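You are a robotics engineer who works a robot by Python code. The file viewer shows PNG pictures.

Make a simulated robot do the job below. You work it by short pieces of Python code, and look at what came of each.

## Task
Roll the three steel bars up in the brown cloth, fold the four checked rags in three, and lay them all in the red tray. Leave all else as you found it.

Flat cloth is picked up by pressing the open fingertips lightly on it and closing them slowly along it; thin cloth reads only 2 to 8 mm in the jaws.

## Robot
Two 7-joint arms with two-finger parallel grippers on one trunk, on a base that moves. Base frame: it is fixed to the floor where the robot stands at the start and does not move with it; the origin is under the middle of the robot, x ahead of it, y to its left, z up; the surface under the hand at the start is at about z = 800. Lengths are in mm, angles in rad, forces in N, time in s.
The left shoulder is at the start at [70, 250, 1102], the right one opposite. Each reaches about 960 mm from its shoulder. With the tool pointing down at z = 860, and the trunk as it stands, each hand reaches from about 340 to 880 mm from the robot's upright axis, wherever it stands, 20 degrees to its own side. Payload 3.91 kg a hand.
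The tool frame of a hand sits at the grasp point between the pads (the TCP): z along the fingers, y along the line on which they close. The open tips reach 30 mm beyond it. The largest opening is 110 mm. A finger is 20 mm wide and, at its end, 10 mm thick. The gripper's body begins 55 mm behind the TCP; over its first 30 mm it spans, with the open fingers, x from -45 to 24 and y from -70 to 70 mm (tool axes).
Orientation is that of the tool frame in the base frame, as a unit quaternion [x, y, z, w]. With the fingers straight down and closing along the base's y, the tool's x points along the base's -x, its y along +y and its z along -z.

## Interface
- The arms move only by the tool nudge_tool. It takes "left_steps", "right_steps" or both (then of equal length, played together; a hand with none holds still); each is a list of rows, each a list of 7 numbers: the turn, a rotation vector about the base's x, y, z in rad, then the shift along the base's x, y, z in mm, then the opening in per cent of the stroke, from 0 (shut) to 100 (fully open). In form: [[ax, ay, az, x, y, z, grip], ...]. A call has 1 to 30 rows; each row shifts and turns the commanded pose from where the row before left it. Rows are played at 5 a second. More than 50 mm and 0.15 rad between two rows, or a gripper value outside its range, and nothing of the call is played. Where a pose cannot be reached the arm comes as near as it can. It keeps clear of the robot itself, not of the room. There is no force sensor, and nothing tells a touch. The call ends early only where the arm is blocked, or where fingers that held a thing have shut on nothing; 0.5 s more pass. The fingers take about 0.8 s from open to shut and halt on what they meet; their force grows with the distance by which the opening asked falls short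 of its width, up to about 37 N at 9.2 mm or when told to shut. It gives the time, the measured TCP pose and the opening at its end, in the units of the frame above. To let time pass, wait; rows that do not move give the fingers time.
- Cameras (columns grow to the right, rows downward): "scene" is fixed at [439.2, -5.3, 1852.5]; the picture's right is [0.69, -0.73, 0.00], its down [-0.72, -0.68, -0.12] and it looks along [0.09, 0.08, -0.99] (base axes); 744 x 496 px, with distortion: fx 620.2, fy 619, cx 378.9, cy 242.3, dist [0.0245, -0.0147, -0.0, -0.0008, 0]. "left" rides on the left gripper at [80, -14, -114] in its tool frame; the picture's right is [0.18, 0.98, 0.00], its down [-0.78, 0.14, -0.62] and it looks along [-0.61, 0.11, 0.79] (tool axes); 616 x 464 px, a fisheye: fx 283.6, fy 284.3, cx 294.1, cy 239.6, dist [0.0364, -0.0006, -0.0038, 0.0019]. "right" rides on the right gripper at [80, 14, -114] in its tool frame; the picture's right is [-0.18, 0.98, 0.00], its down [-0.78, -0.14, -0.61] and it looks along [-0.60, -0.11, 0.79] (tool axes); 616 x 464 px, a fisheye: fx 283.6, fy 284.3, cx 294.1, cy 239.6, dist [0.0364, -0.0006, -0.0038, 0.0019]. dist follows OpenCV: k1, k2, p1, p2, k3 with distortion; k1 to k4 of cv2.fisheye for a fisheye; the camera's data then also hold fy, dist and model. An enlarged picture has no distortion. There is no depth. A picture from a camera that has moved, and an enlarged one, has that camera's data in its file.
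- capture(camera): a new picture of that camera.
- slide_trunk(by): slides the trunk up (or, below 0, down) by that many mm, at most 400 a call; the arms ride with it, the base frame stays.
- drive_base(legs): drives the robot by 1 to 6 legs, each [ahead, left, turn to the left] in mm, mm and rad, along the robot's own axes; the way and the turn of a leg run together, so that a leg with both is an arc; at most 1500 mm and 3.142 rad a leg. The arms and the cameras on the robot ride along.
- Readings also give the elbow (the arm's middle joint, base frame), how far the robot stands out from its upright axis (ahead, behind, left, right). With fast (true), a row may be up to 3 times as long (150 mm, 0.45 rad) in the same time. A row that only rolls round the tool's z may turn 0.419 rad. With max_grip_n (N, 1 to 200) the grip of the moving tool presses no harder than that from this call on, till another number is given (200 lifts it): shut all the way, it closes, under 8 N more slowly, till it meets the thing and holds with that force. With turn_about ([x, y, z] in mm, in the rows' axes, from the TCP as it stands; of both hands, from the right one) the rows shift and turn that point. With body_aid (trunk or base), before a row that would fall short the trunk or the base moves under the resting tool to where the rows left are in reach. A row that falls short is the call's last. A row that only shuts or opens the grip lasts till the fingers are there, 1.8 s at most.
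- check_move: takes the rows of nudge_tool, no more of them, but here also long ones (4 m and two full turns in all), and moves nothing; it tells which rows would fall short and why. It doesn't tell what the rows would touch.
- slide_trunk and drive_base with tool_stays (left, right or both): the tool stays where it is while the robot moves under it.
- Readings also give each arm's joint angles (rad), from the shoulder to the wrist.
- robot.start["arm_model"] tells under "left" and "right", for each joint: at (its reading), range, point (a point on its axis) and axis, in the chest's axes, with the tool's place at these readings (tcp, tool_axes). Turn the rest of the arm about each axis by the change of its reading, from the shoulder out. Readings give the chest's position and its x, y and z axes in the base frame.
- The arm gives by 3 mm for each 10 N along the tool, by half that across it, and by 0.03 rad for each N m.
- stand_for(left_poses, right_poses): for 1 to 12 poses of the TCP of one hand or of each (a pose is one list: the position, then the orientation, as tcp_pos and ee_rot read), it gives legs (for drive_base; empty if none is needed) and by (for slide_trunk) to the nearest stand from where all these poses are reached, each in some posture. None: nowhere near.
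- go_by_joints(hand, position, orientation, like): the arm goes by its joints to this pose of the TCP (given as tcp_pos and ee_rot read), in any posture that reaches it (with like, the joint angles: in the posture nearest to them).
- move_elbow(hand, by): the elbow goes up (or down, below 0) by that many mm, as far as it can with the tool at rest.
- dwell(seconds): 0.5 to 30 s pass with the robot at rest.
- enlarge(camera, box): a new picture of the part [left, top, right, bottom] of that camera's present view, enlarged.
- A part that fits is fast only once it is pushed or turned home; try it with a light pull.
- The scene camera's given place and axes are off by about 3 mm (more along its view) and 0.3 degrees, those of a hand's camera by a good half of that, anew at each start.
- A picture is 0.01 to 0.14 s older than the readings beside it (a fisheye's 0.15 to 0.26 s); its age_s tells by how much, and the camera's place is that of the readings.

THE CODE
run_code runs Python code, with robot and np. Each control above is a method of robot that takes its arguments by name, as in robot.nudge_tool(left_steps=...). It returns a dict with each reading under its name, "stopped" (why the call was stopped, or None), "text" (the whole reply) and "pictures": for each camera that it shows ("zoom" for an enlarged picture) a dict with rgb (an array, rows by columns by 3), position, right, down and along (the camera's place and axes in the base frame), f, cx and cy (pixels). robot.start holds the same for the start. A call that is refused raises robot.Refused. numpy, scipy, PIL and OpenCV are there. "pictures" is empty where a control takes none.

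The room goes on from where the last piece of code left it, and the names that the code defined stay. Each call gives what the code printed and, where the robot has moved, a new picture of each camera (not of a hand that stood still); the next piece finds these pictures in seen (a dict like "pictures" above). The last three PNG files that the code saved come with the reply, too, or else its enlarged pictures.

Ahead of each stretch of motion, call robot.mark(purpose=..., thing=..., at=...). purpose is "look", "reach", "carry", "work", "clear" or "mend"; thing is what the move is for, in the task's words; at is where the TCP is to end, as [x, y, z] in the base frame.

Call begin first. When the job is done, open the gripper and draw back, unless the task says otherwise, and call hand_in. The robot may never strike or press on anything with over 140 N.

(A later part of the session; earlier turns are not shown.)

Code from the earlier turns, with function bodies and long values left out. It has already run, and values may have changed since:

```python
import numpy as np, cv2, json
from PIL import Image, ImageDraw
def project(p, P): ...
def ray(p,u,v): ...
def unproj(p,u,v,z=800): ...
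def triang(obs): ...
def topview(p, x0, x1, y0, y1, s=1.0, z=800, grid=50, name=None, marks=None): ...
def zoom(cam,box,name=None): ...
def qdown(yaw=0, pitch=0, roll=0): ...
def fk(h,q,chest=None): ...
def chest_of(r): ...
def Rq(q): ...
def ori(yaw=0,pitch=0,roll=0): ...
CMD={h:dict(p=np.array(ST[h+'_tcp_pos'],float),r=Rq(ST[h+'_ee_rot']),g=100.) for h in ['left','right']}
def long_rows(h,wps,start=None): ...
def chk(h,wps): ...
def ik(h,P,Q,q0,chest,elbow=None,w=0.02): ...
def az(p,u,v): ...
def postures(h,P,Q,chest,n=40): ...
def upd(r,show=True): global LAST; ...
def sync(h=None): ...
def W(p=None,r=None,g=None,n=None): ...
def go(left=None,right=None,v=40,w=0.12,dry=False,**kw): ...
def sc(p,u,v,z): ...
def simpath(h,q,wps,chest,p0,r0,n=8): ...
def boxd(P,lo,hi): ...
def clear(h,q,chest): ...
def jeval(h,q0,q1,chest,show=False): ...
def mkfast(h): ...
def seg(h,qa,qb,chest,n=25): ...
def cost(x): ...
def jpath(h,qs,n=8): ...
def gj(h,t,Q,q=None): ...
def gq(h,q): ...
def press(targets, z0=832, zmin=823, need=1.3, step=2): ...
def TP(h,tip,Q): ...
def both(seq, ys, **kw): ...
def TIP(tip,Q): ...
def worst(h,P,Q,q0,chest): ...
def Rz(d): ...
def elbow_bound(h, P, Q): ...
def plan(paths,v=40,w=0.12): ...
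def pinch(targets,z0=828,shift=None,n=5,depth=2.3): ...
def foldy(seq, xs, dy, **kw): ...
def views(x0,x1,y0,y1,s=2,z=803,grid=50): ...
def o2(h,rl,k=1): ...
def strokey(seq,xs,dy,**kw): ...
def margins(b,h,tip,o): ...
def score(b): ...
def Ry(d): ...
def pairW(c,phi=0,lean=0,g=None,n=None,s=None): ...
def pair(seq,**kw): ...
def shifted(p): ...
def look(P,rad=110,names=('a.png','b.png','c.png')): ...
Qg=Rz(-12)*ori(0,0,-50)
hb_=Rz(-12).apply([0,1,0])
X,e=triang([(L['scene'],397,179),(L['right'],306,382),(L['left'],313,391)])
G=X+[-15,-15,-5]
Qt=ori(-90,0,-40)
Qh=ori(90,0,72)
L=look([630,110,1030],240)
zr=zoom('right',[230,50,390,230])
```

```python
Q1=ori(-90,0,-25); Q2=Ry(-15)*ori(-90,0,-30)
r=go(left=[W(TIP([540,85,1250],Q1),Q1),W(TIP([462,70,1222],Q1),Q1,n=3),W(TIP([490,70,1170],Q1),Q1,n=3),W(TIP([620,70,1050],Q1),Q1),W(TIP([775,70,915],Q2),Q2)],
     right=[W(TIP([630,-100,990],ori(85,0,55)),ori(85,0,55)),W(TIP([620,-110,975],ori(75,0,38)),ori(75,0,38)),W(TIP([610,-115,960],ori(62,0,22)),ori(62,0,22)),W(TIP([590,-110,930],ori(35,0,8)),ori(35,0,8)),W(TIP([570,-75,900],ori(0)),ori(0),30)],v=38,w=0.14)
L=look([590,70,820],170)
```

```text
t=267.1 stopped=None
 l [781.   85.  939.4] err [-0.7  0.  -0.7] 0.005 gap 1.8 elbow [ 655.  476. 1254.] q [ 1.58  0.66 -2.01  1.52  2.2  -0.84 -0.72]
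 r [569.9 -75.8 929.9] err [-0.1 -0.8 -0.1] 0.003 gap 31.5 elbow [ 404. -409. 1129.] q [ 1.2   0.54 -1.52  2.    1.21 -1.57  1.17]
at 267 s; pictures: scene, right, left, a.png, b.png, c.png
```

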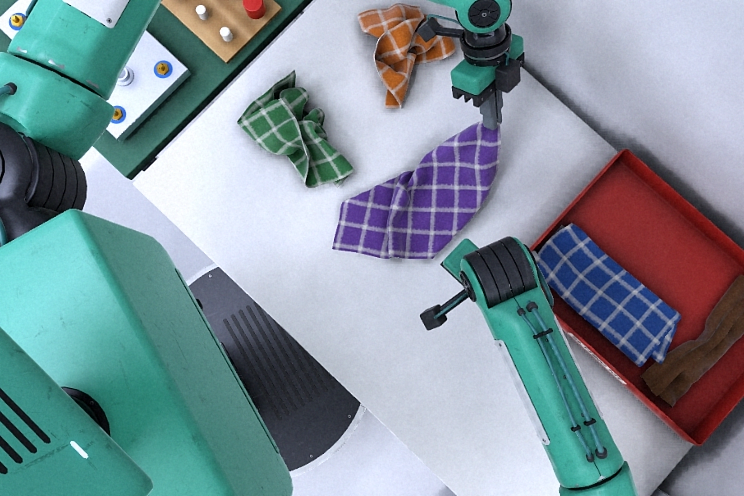

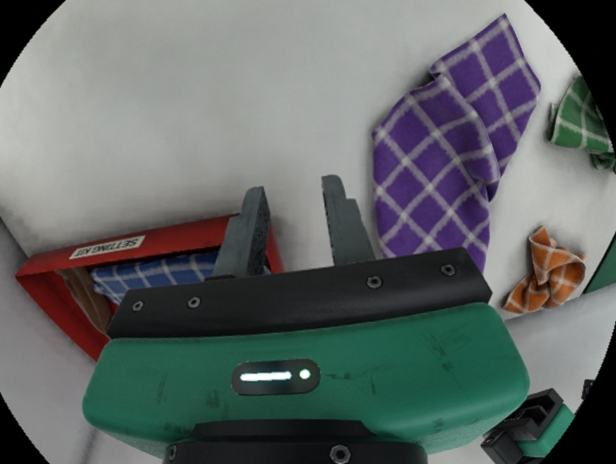

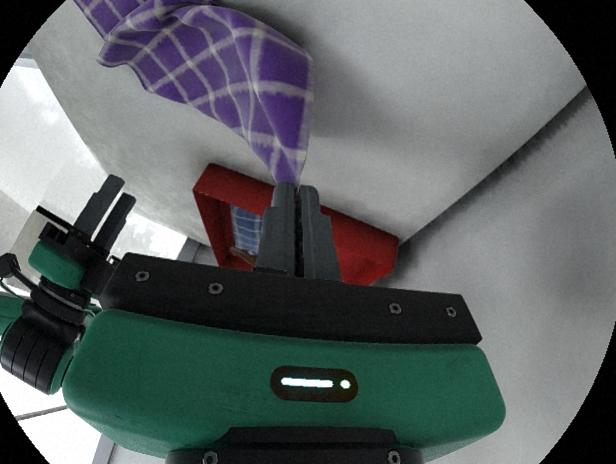

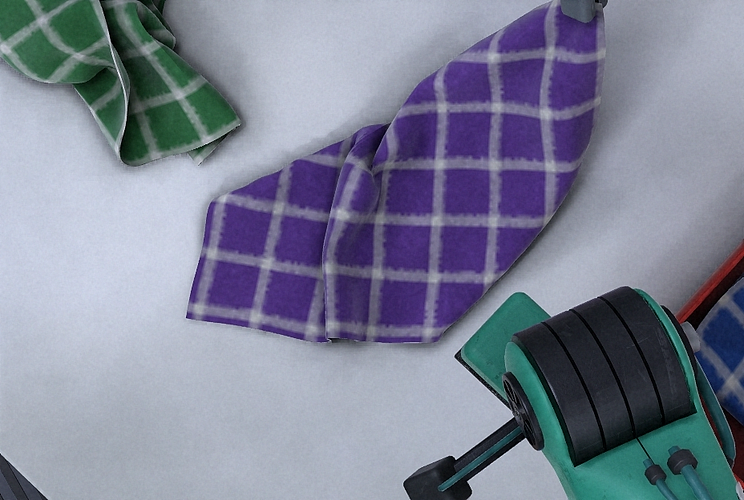

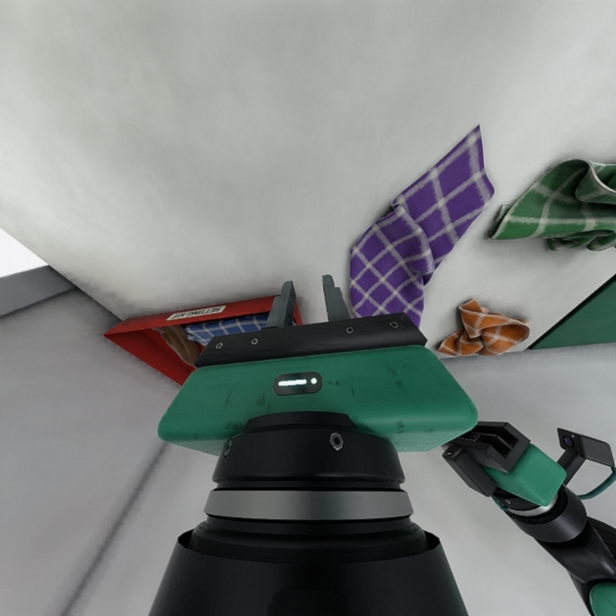

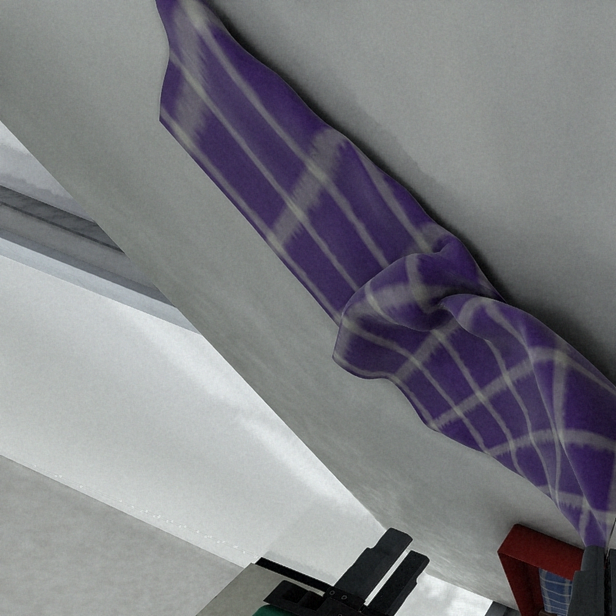

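```python
robot.mark(purpose='mend',thing='purple rag',at=[535,185,940])
Q1=Rz(-90)*ori(-90,0,-25); Q2=Rz(-90)*Ry(12)*ori(-90,0,-25)
print(Q2.apply([0,0,1]).round(2))
Qa=Rz(-25)*ori(-90,0,-28); Qb=Rz(-70)*ori(-90,0,-25)
r=go(left=[W(TIP([690,60,1100],Qa),Qa),W(TIP([590,-30,1240],Qb),Qb),W(TIP([520,-115,1235],Q1),Q1,n=4)],
     right=[W(TIP([660,-200,950],ori(35)),ori(35)),W(TIP([680,-290,990],ori(70)),ori(70)),W(TIP([680,-300,1000],ori(90)),ori(90))],v=40,w=0.14)
zr=zoom('right',[300,0,616,330],'a.png'); zl=zoom('left',[200,0,400,200],'b.png')
```

```text
[-0.42 -0.19 -0.89]
t=271.4 stopped=None
 l [ 531.6 -116.5 1262.4] err [-1.1 -1.5  0.2] 0.005 gap 1.8 elbow [ 636.  255. 1414.] q [ 1.97  0.09 -1.59  1.5   2.4  -1.55 -1.43]
 r [ 679.4 -301.9 1030. ] err [-0.6 -1.9  0. ] 0.007 gap 31.5 elbow [ 350. -477. 1222.] q [ 1.44  0.78 -1.48  1.62  1.48 -1.58 -1.02]
at 272 s; pictures: scene, right, left, a.png, b.png
```

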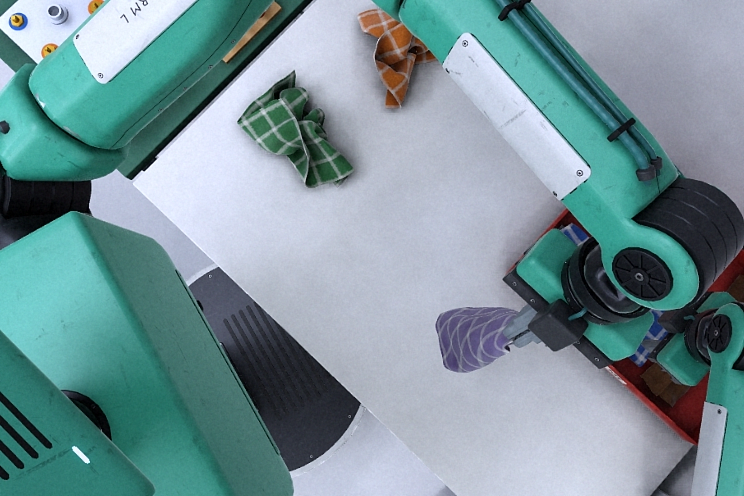

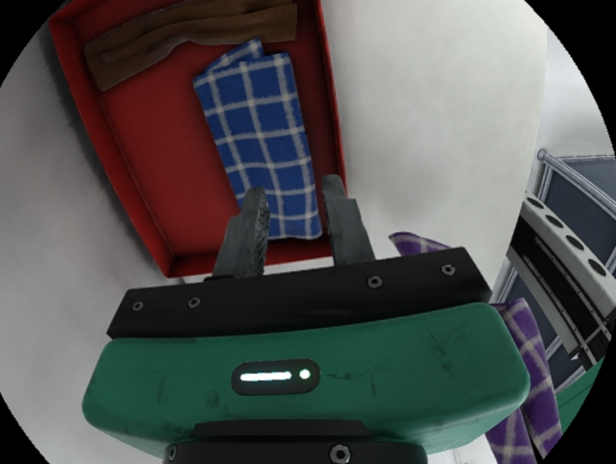

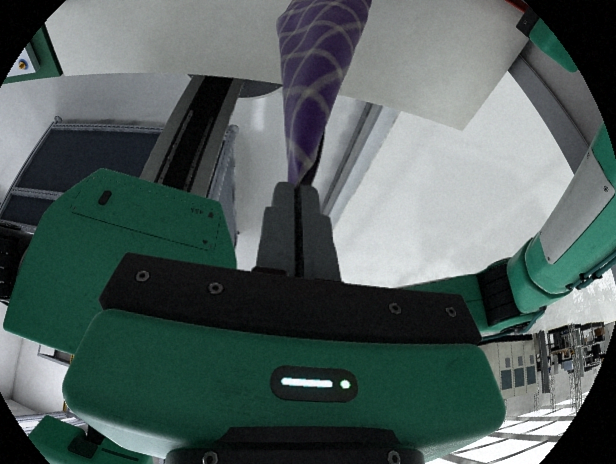

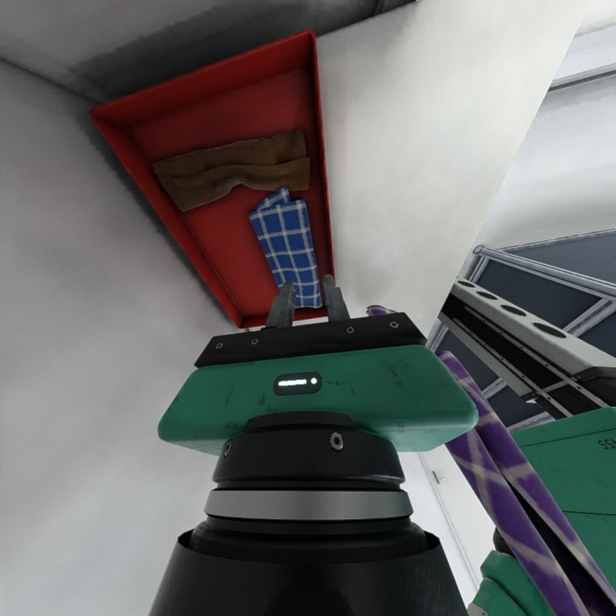

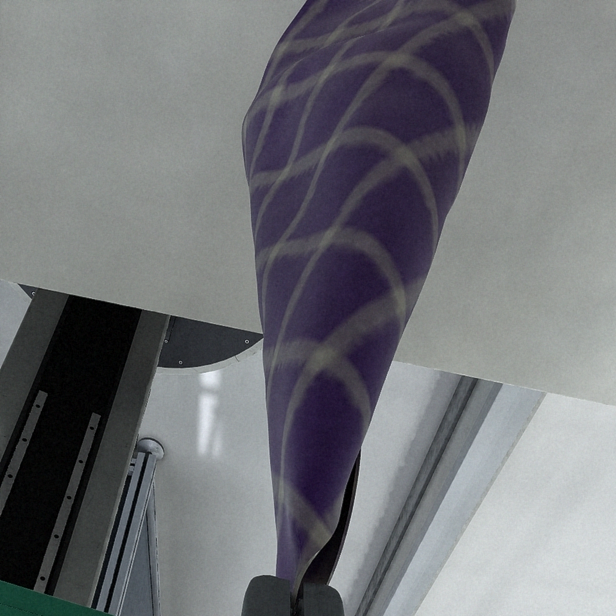

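```python
print(CMD)
r=robot.capture(camera='scene')
from PIL import Image
Image.fromarray(r['pictures']['scene']['rgb']).resize((1488,992)).save('a.png')
r=robot.capture(camera='right'); Image.fromarray(r['pictures']['right']['rgb']).save('b.png')
r=robot.capture(camera='left'); Image.fromarray(r['pictures']['left']['rgb']).save('c.png')
print(r['text'])
```

```text
{'left': {'p': array([ 532.67854785, -115.        , 1262.18923361]), 'r': Rotation.from_matrix(array([[ 9.06307787e-01,  2.70976576e-16, -4.22618262e-01],
                            [ 2.70976576e-16, -1.00000000e+00, -6.00740607e-17],
                            [-4.22618262e-01, -6.00740607e-17, -9.06307787e-01]])), 'g': 0.0}, 'right': {'p': array([ 680., -300., 1030.]), 'r': Rotation.from_matrix(array([[-3.33066907e-16, -1.00000000e+00,  0.00000000e+00],
                            [-1.00000000e+00,  3.33066907e-16,  0.00000000e+00],
                            [-0.00000000e+00,  0.00000000e+00, -1.00000000e+00]])), 'g': 27.27272727272727}}
taken
at 276 s; pictures: a.png, b.png, c.png
```

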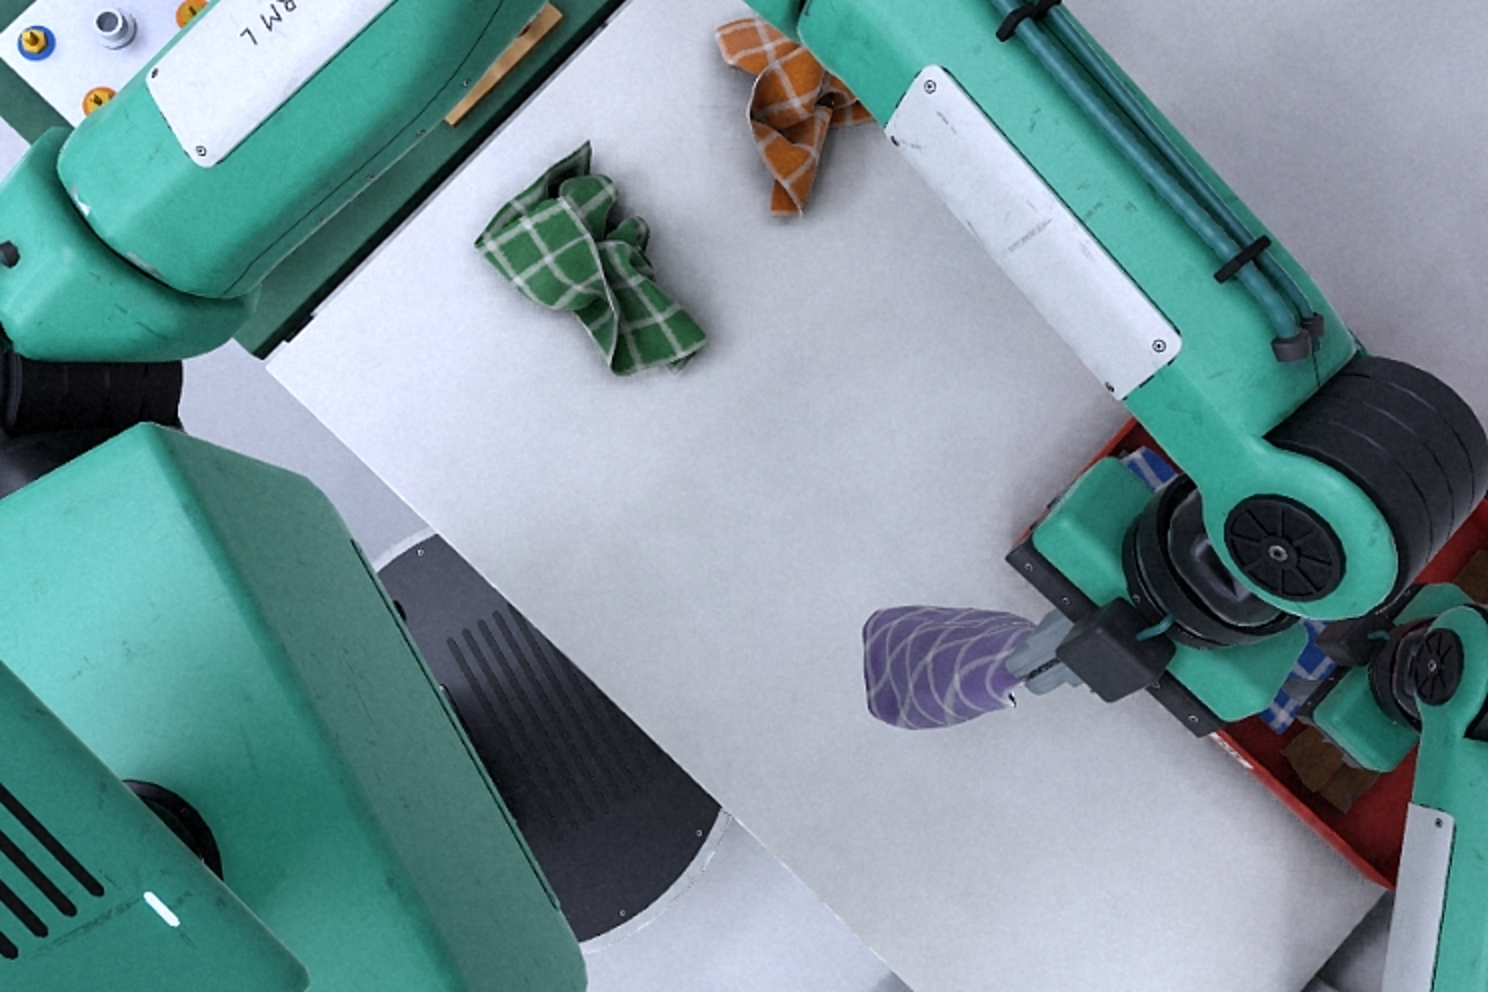

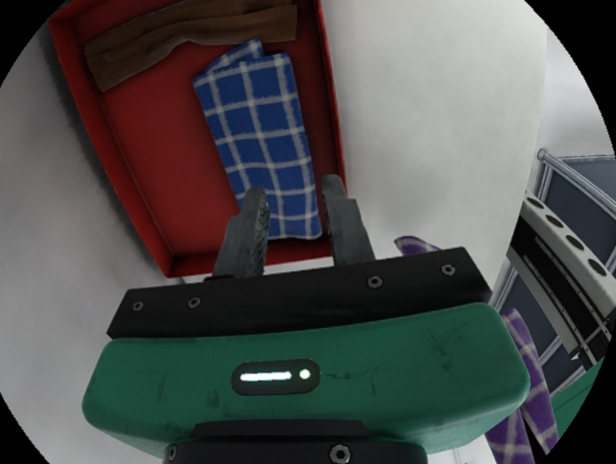

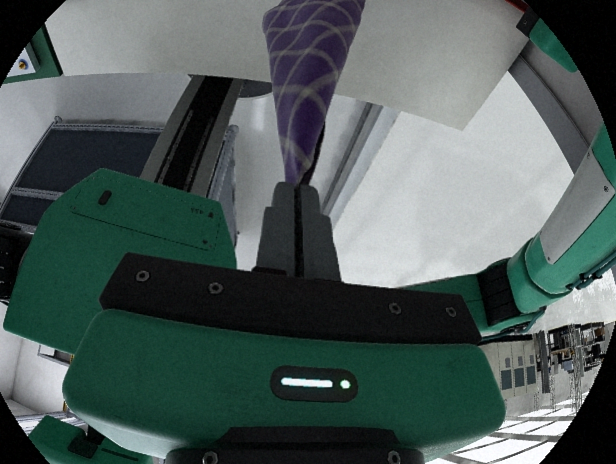

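```python
Q1=Rz(-90)*ori(-90,0,-25)
Q2=Rz(-90)*Ry(12)*ori(-90,0,-25)
print(Q2.as_matrix().round(2))
robot.mark(purpose='work',thing='purple checked rag',at=list(map(float,TIP([520,190,915],Q2))))
L=[W(TIP([520,-100,1195],Q1),Q1,0),W(TIP([520,40,1050],Q2),Q2,0),W(TIP([520,190,915],Q2),Q2,0)]
Rr=[W(TIP([680,-300,1000],ori(90)),ori(90),31),W(TIP([620,-240,980],ori(90)),ori(90),31),W(TIP([520,-90,910],ori(90)),ori(90),31)]
o=go(left=L,right=Rr,v=35,dry=True)
```

```text
[[ 0.91  0.   -0.42]
 [-0.09 -0.98 -0.19]
 [-0.41  0.21 -0.89]]
rows 14 check: every row is in reach
at 276 s; pictures: scene
```

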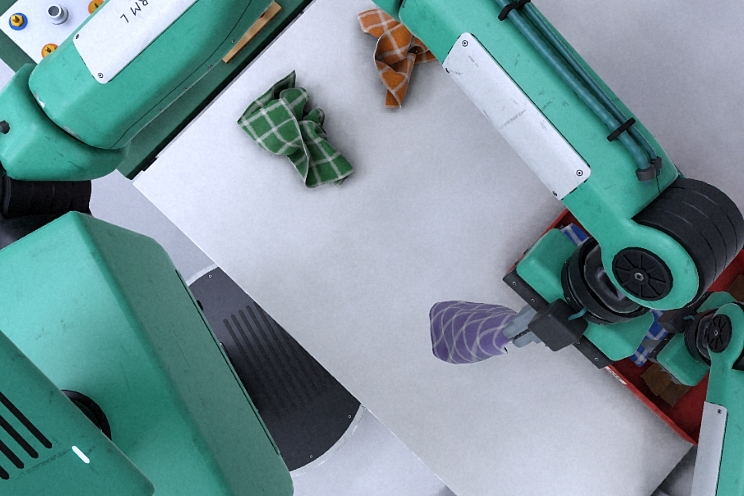

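```python
Rr[-1]=W(TIP([520,-110,915],ori(90)),ori(90),31)
r=go(left=L,right=Rr,v=35)
P=views(350,700,-200,250,s=2)
```

```text
t=281.1 stopped=None
 l [531.2 195.2 941.4] err [-1.5 -0.5 -0.2] 0.005 gap 1.8 elbow [ 602.  577. 1245.] q [ 1.55  0.95 -2.01  2.22  1.76 -1.05 -1.79]
 r [ 519.  -111.   945.1] err [-1.  -1.   0.1] 0.005 gap 31.5 elbow [ 370. -450. 1160.] q [ 1.26  0.68 -1.6   2.17  1.25 -1.52 -0.35]
at 281 s; pictures: scene, right, left, a.png, b.png, c.png
```

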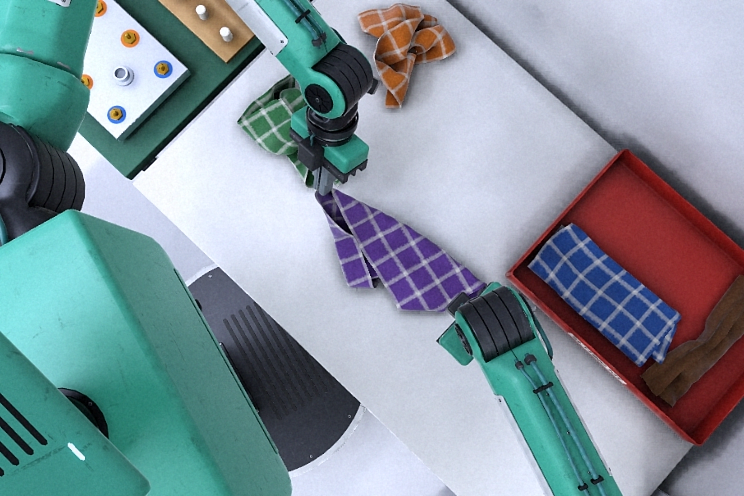

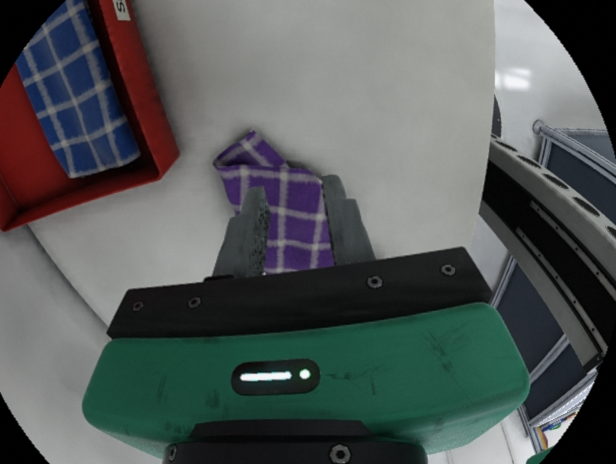

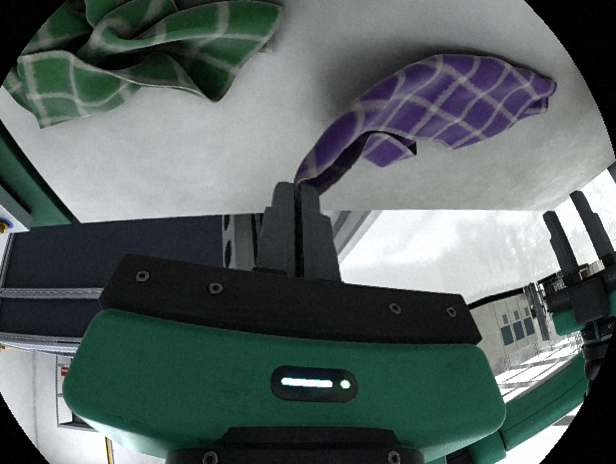

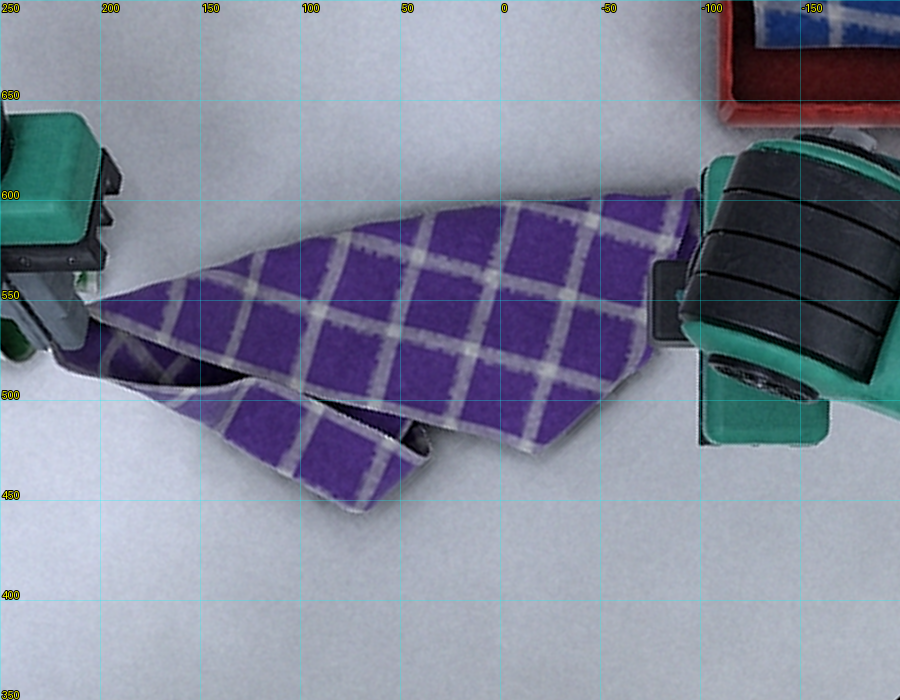

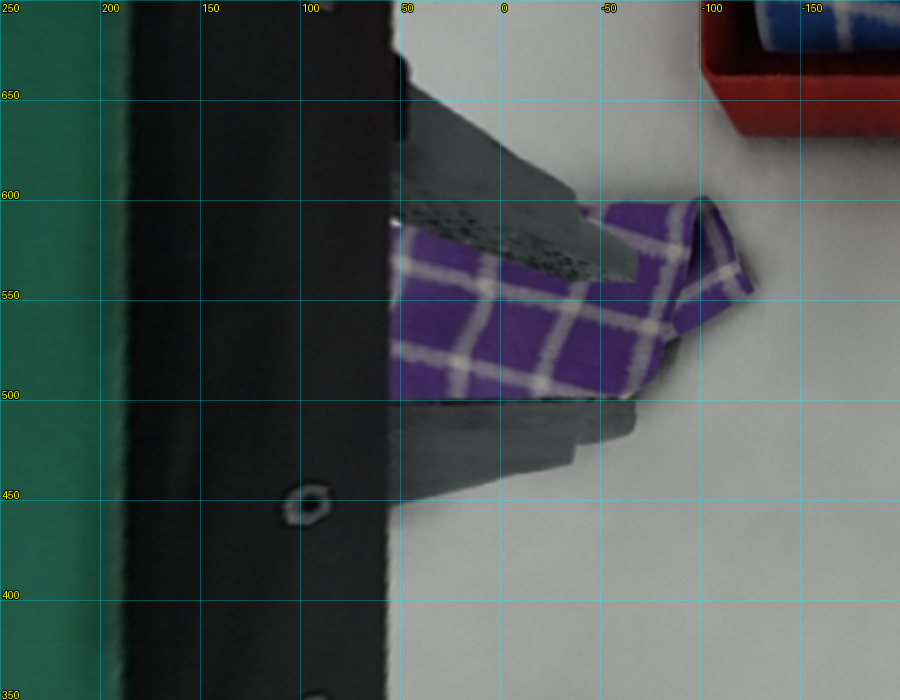

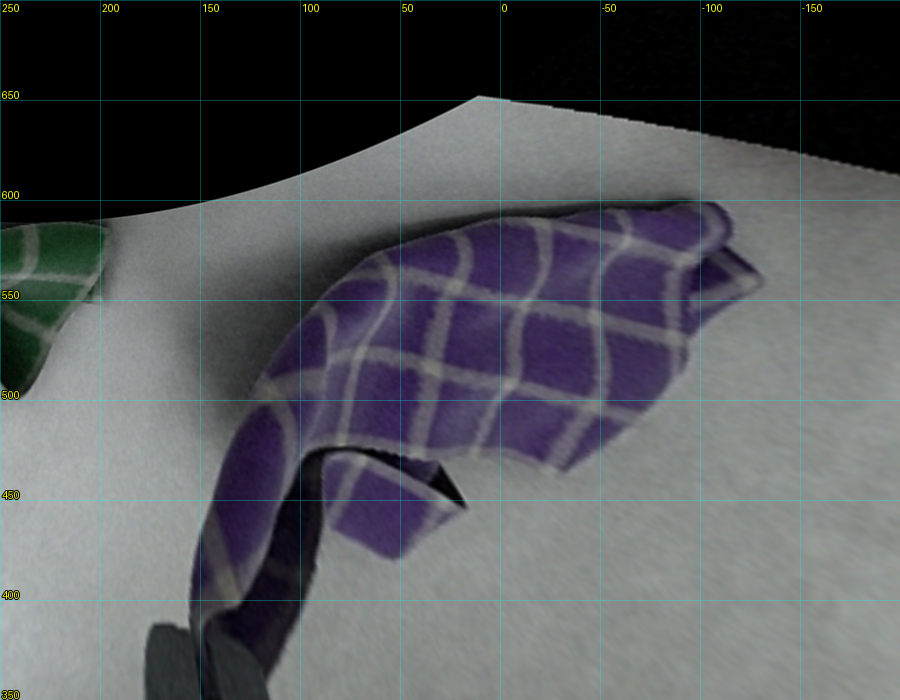

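```python
Z=look([470,45,820],rad=90)
```

```text
at 281 s; pictures: a.png, b.png, c.png
```

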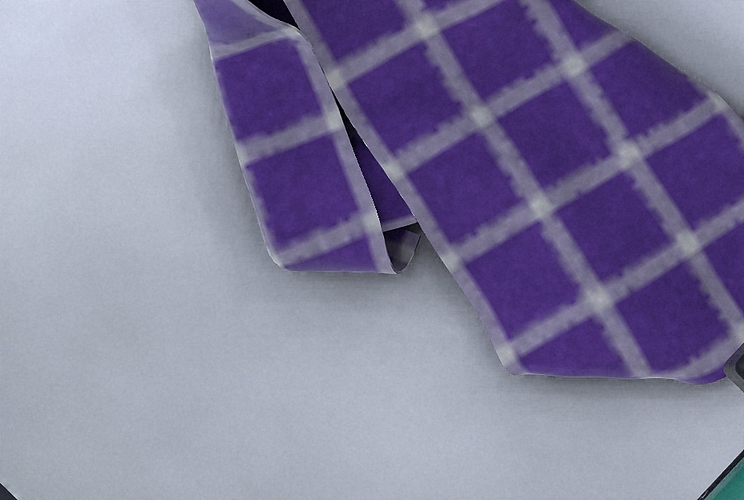

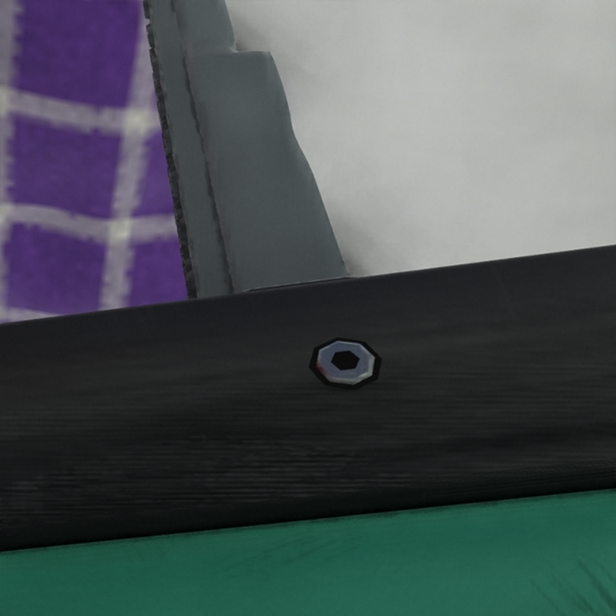

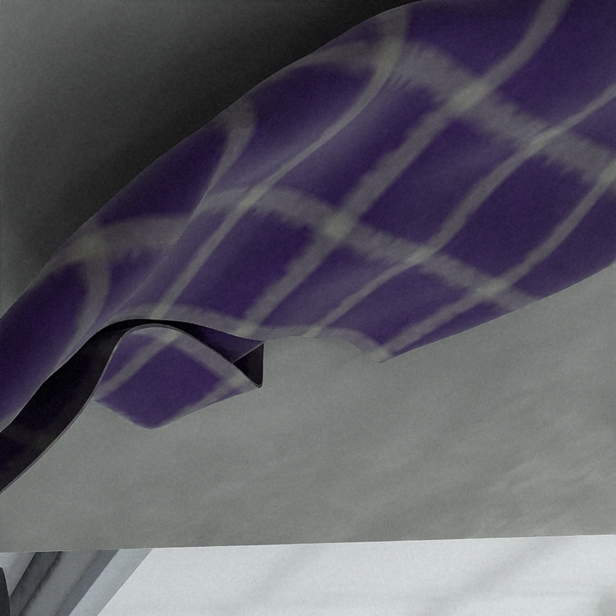

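```python
S,Lz=Z['scene'],Z['left']
for n,a,b in [('ridge',(398,273),(262,388)),('tip',(420,232),(263,342)),('ridge2',(278,268),(148,428)),('cross204',(372,228),(243,381)),('cross164',(333,122),(172,338)),('longfold',(512,374),(382,362))]:
    print(n,triang([(S,*a),(Lz,*b)]))
Qg=Rz(-20)*ori(0,0,50)
print(Qg.as_matrix().round(2))
o=go(right=[W(TIP([462,0,850],Qg),Qg,31)],dry=True)
```

```text
ridge (array([463.48875987,  33.18007797, 822.06365709]), [array([-1.6, -0.1]), array([ 1.5, -0.8])])
tip (array([479.05629084,  38.68185688, 814.42575706]), [array([-5. ,  0.1]), array([ 5.1, -2.7])])
ridge2 (array([435.67109036,  65.70792032, 817.88693133]), [array([-0.2, -0.2]), array([ 0.1, -0.1])])
cross204 (array([470.10201852,  49.3711214 , 826.89043023]), [array([ 4. , -0.3]), array([-4.2,  2.1])])
cross164 (array([487.89465047,  86.0681028 , 826.28791767]), [array([ 2.8, -0.1]), array([-3.1,  1.6])])
longfold (array([466.15496706, -21.89867845, 810.13220289]), [array([ 0.6, -0.3]), array([-0.8,  0.4])])
[[-0.94  0.22  0.26]
 [ 0.34  0.6   0.72]
 [ 0.    0.77 -0.64]]
rows 18 check: every row is in reach
at 281 s; pictures: scene
```

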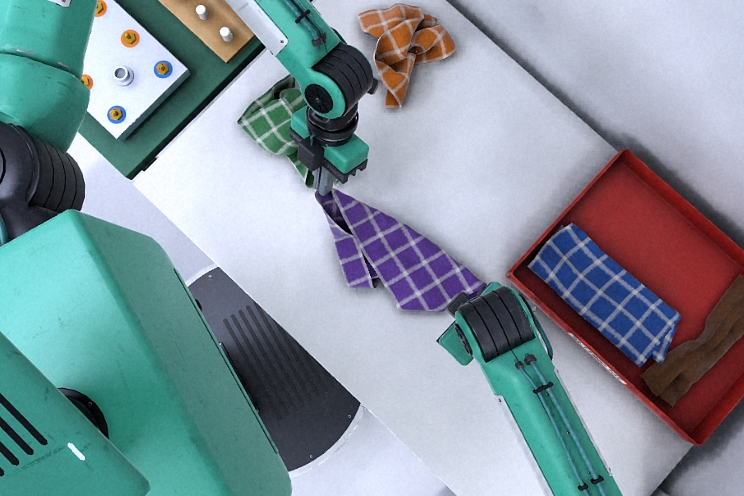

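```python
robot.mark(purpose='reach',thing='purple checked rag',at=list(map(float,TIP([462,15,850],Qg))))
r=go(left=[W(TIP([525,220,925],Q2),Q2,0),W(TIP([530,240,950],Q2),Q2,0)],right=[W(TIP([480,-50,890],Rz(20)*ori(0,0,25)),Rz(20)*ori(0,0,25),31),W(TIP([462,15,850],Qg),Qg,31)],v=35,w=0.14)
Z=look([475,85,825],rad=90)
```

```text
t=285.2 stopped=None
 l [541.9 245.  976.6] err [-0.8 -0.7  0. ] 0.005 gap 1.8 elbow [ 558.  629. 1259.] q [ 1.61  1.12 -1.98  2.26  1.84 -1.17 -1.91]
 r [452.8  -7.7 869.6] err [-1.3 -1.1  0.3] 0.003 gap 31.5 elbow [ 203. -456. 1025.] q [ 0.55  0.85 -1.34  2.24  0.93 -0.67  1.29]
at 285 s; pictures: scene, right, left, a.png, b.png, c.png
```

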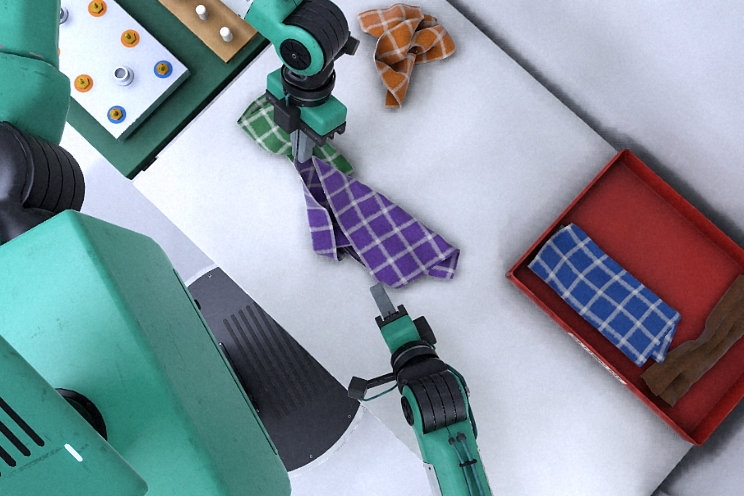

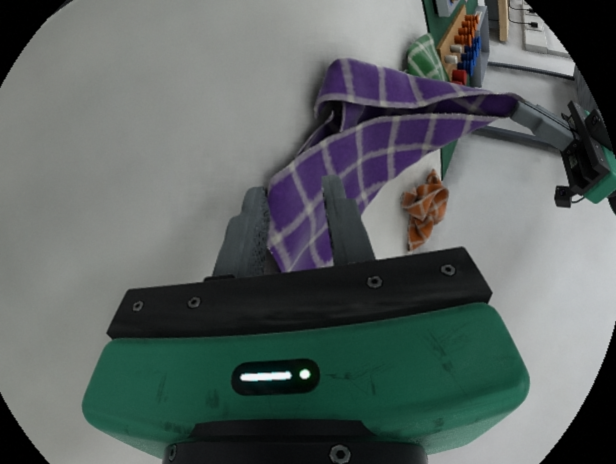

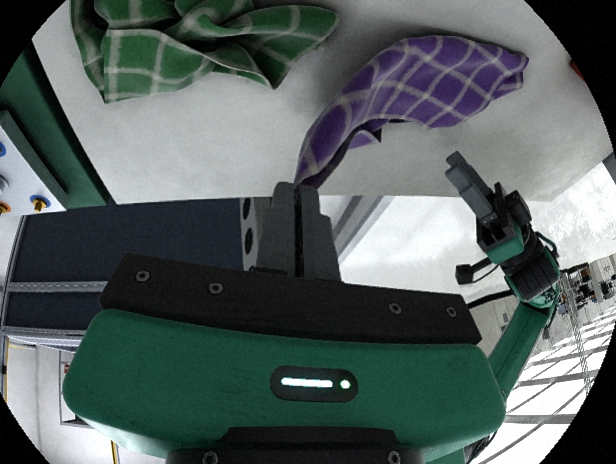

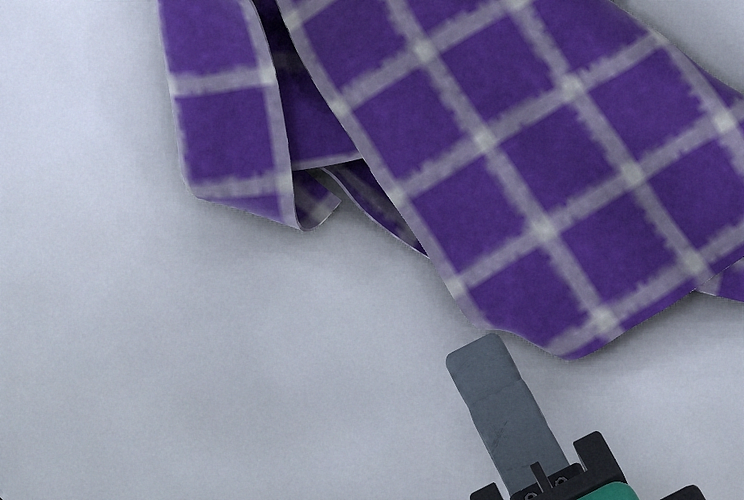

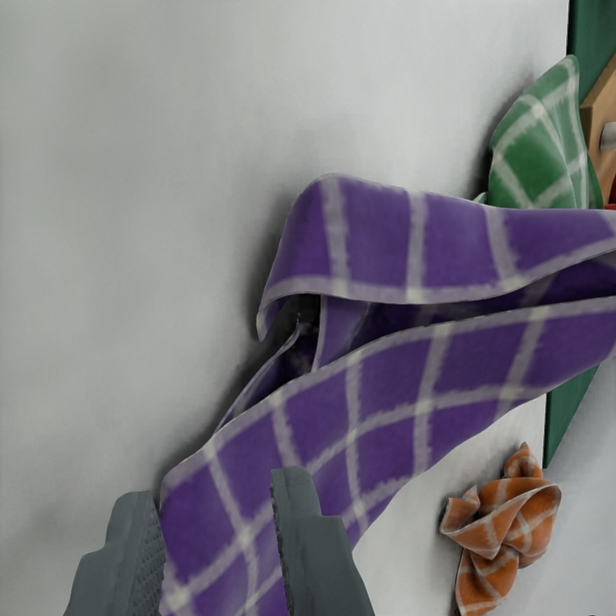

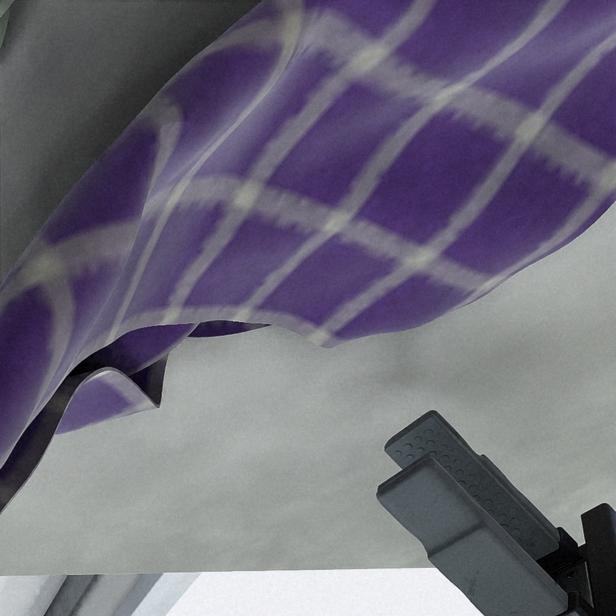

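```python
S,Rr_,Lz=Z['scene'],Z['right'],Z['left']
for n,a in [('x204',[(S,283,182),(Rr_,340,287)]),('x164',[(S,268,78),(Rr_,415,295)]),('bend',[(S,300,230),(Rr_,272,292),(Lz,159,407)]),('tip',[(S,340,202),(Rr_,261,340),(Lz,166,352)]),('lat204',[(S,190,193),(Rr_,328,178)]),('botridge',[(S,360,160),(Rr_,314,370)]),('hemtop',[(S,324,170),(Rr_,299,322)])]:
    print(n,triang(a))
z2=zoom('right',[295,75,375,155],'b.png')
uv=project(seen['scene'],np.array([475,85,815.])); print(uv)
z1=zoom('scene',[uv[0]-35,uv[1]-30,uv[0]+35,uv[1]+25],'a.png')
```

```text
x204 (array([464.27567265, 122.99769215, 832.01355779]), [array([ 3.6, -0.9]), array([ 0.5, -4.3])])
x164 (array([486.95800953, 150.93382053, 845.10010867]), [array([ 3.3, -0.8]), array([ 0.6, -3.6])])
bend (array([454.22420045, 106.8499909 , 818.14285859]), [array([2.3, 5.7]), array([ 6.6, -6.1]), array([ 1. , -6.6])])
tip (array([471.41213254, 105.90817227, 806.71063247]), [array([-1.4,  4.3]), array([ 5.4, -9.9]), array([  9.2, -10.4])])
lat204 (array([438.78249312, 146.30581679, 820.98896255]), [array([ 3.4, -1.5]), array([ 0.2, -4.8])])
botridge (array([489.59198002, 109.24426915, 821.47729578]), [array([ 4.4, -0.5]), array([ 0.7, -4.5])])
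hemtop (array([477.10142613, 118.46630964, 812.65399548]), [array([-0.4, -0.1]), array([-0. ,  0.3])])
[354.30980811 265.61509245]
at 285 s; pictures: b.png, a.png
```

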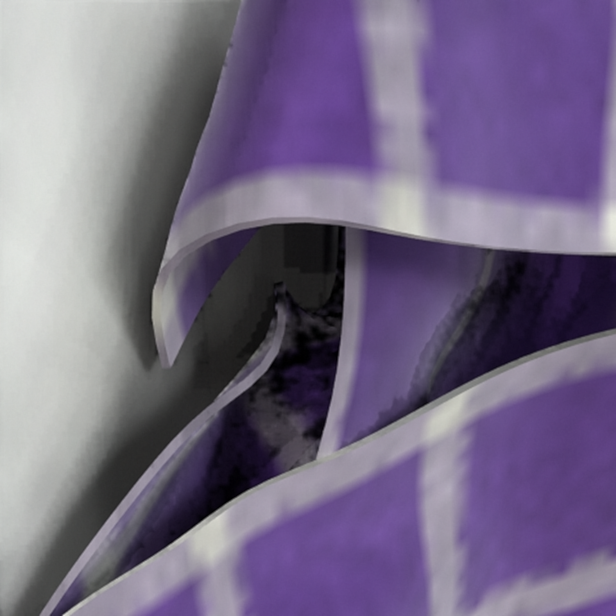

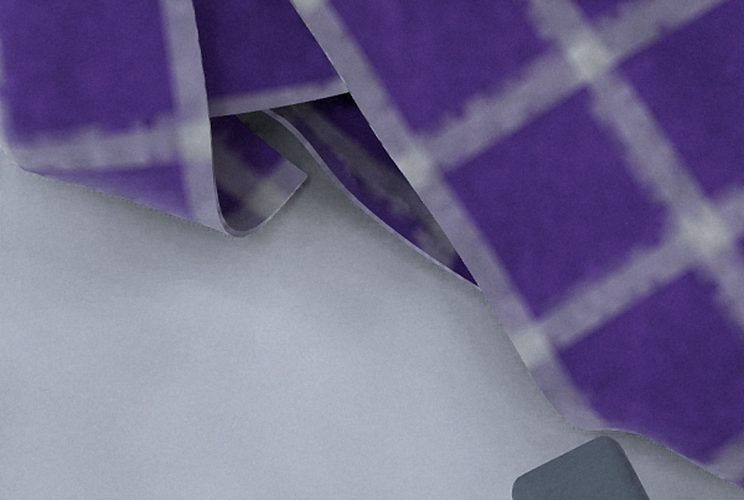

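```python
Qc=Rz(18)*ori(90,0,47)
print(Qc.as_matrix().round(2))
d=Rz(18).apply([0,1,0])
tipF=np.array([451,118,821.])
pre=tipF-d*28+[0,0,8]
robot.mark(purpose='reach',thing='purple checked rag',at=list(map(float,TP('right',tipF,Qc))))
Qm=Rz(0)*ori(60,0,45)
seq=[W(TIP([462,50,865],Qm),Qm,28),W(TP('right',pre,Qc),Qc,26)]
o=go(right=seq,v=30,w=0.14,dry=True)
# camera height along the path
for p,q in zip(o['right'][1],o['right'][2]): print((p+q.apply([80,14,-114])).round(0),(p+q.apply([0,0,30])).round(0))
```

```text
[[ 0.21 -0.95 -0.23]
 [-0.65 -0.31  0.7 ]
 [-0.73  0.   -0.68]]
rows 16 check: every row is in reach
[352. -53. 953.] [462.  15. 850.]
[352. -60. 951.] [462.  17. 855.]
[353. -67. 948.] [462.  20. 858.]
[356. -73. 945.] [462.  22. 861.]
[360. -79. 941.] [462.  26. 863.]
[366. -84. 937.] [462.  29. 865.]
[373. -88. 933.] [462.  33. 865.]
[380. -92. 930.] [462.  37. 866.]
[389. -94. 927.] [462.  41. 866.]
[399. -96. 924.] [462.  46. 865.]
[410. -96. 923.] [462.  50. 865.]
[423. -96. 917.] [462.  56. 864.]
[437. -94. 908.] [461.  62. 860.]
[451. -90. 899.] [461.  69. 855.]
[466. -84. 889.] [460.  76. 847.]
[481. -75. 879.] [460.  84. 839.]
[496. -65. 870.] [460.  91. 830.]
at 285 s; pictures: scene
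```

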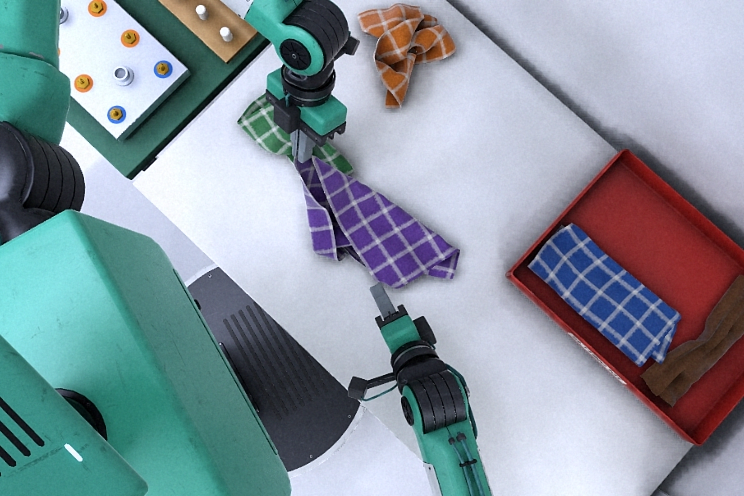

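```python
r=go(right=seq,v=30,w=0.14)
Z=look([458,108,820],rad=55)
```

```text
t=289.5 stopped=None
 l [541.9 245.5 976.6] err [-0.8 -0.2  0. ] 0.004 gap 1.8 elbow [ 558.  629. 1259.] q [ 1.61  1.12 -1.98  2.26  1.84 -1.17 -1.9 ]
 r [466.   68.5 851.3] err [-0.4 -2.   0.6] 0.006 gap 25.5 elbow [ 366. -399. 1057.] q [ 0.97  0.54 -1.68  1.95  1.59 -0.81 -0.99]
at 290 s; pictures: scene, right, a.png, b.png, c.png
```

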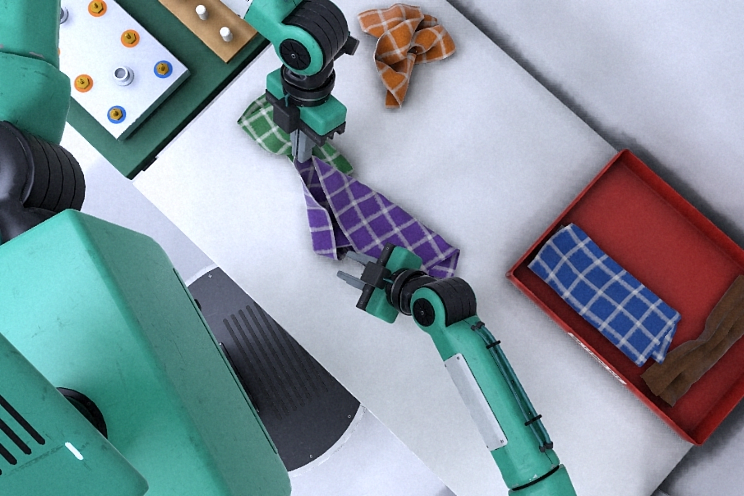

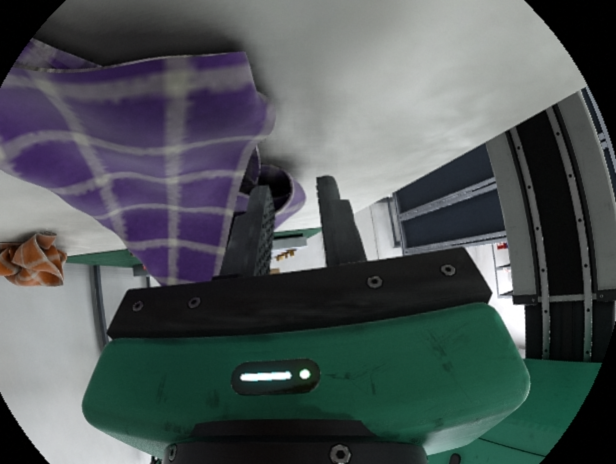

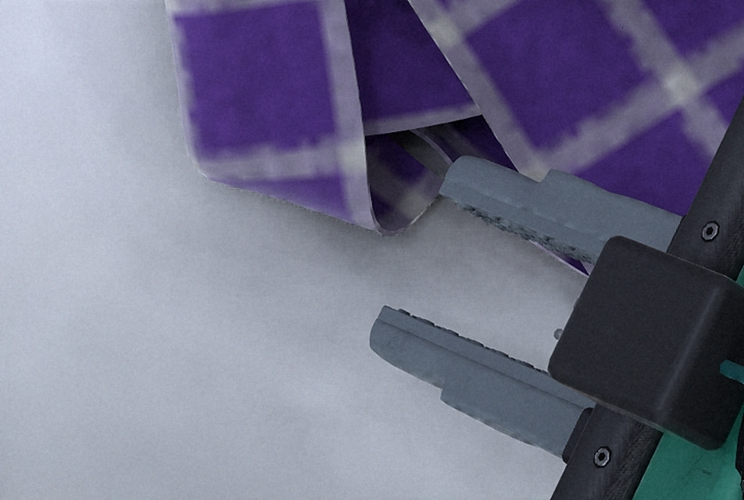

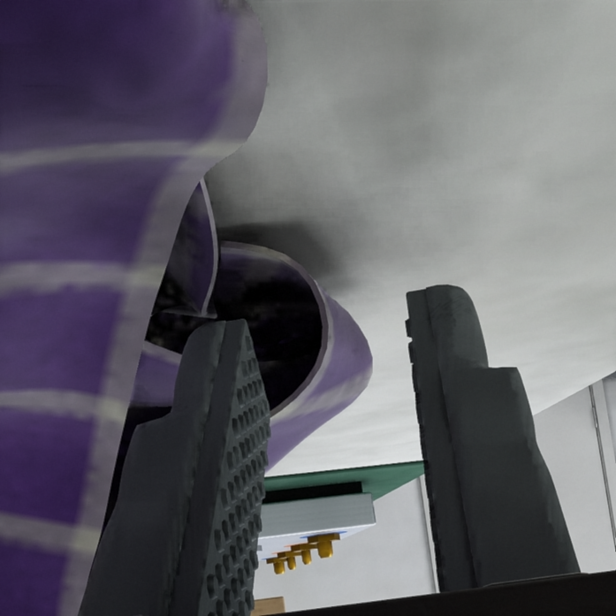

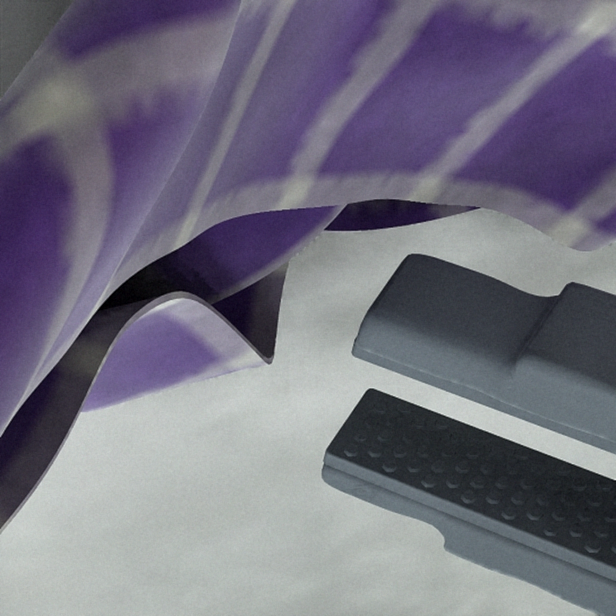

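```python
tipF2=tipF+d*4+[-2,0,-1]
r=go(right=[W(TP('right',tipF2-d*18+[0,0,1],Qc),Qc,26,n=2),W(TP('right',tipF2,Qc),Qc,26,n=2),W(None,None,4,n=3),W(None,None,0,n=1)],v=15)
Z=look([452,118,822],rad=70)
```

```text
t=292.4 stopped=None
 l [541.7 245.7 976.5] err [-1.   0.  -0.1] 0.004 gap 1.8 elbow [ 558.  629. 1259.] q [ 1.61  1.12 -1.98  2.26  1.84 -1.17 -1.9 ]
 r [454.4  99.9 842.6] err [-0.1 -1.   0.9] 0.005 gap 1.8 elbow [ 377. -377. 1043.] q [ 0.94  0.47 -1.7   1.94  1.51 -0.79 -0.9 ]
at 292 s; pictures: scene, right, a.png, b.png, c.png
```

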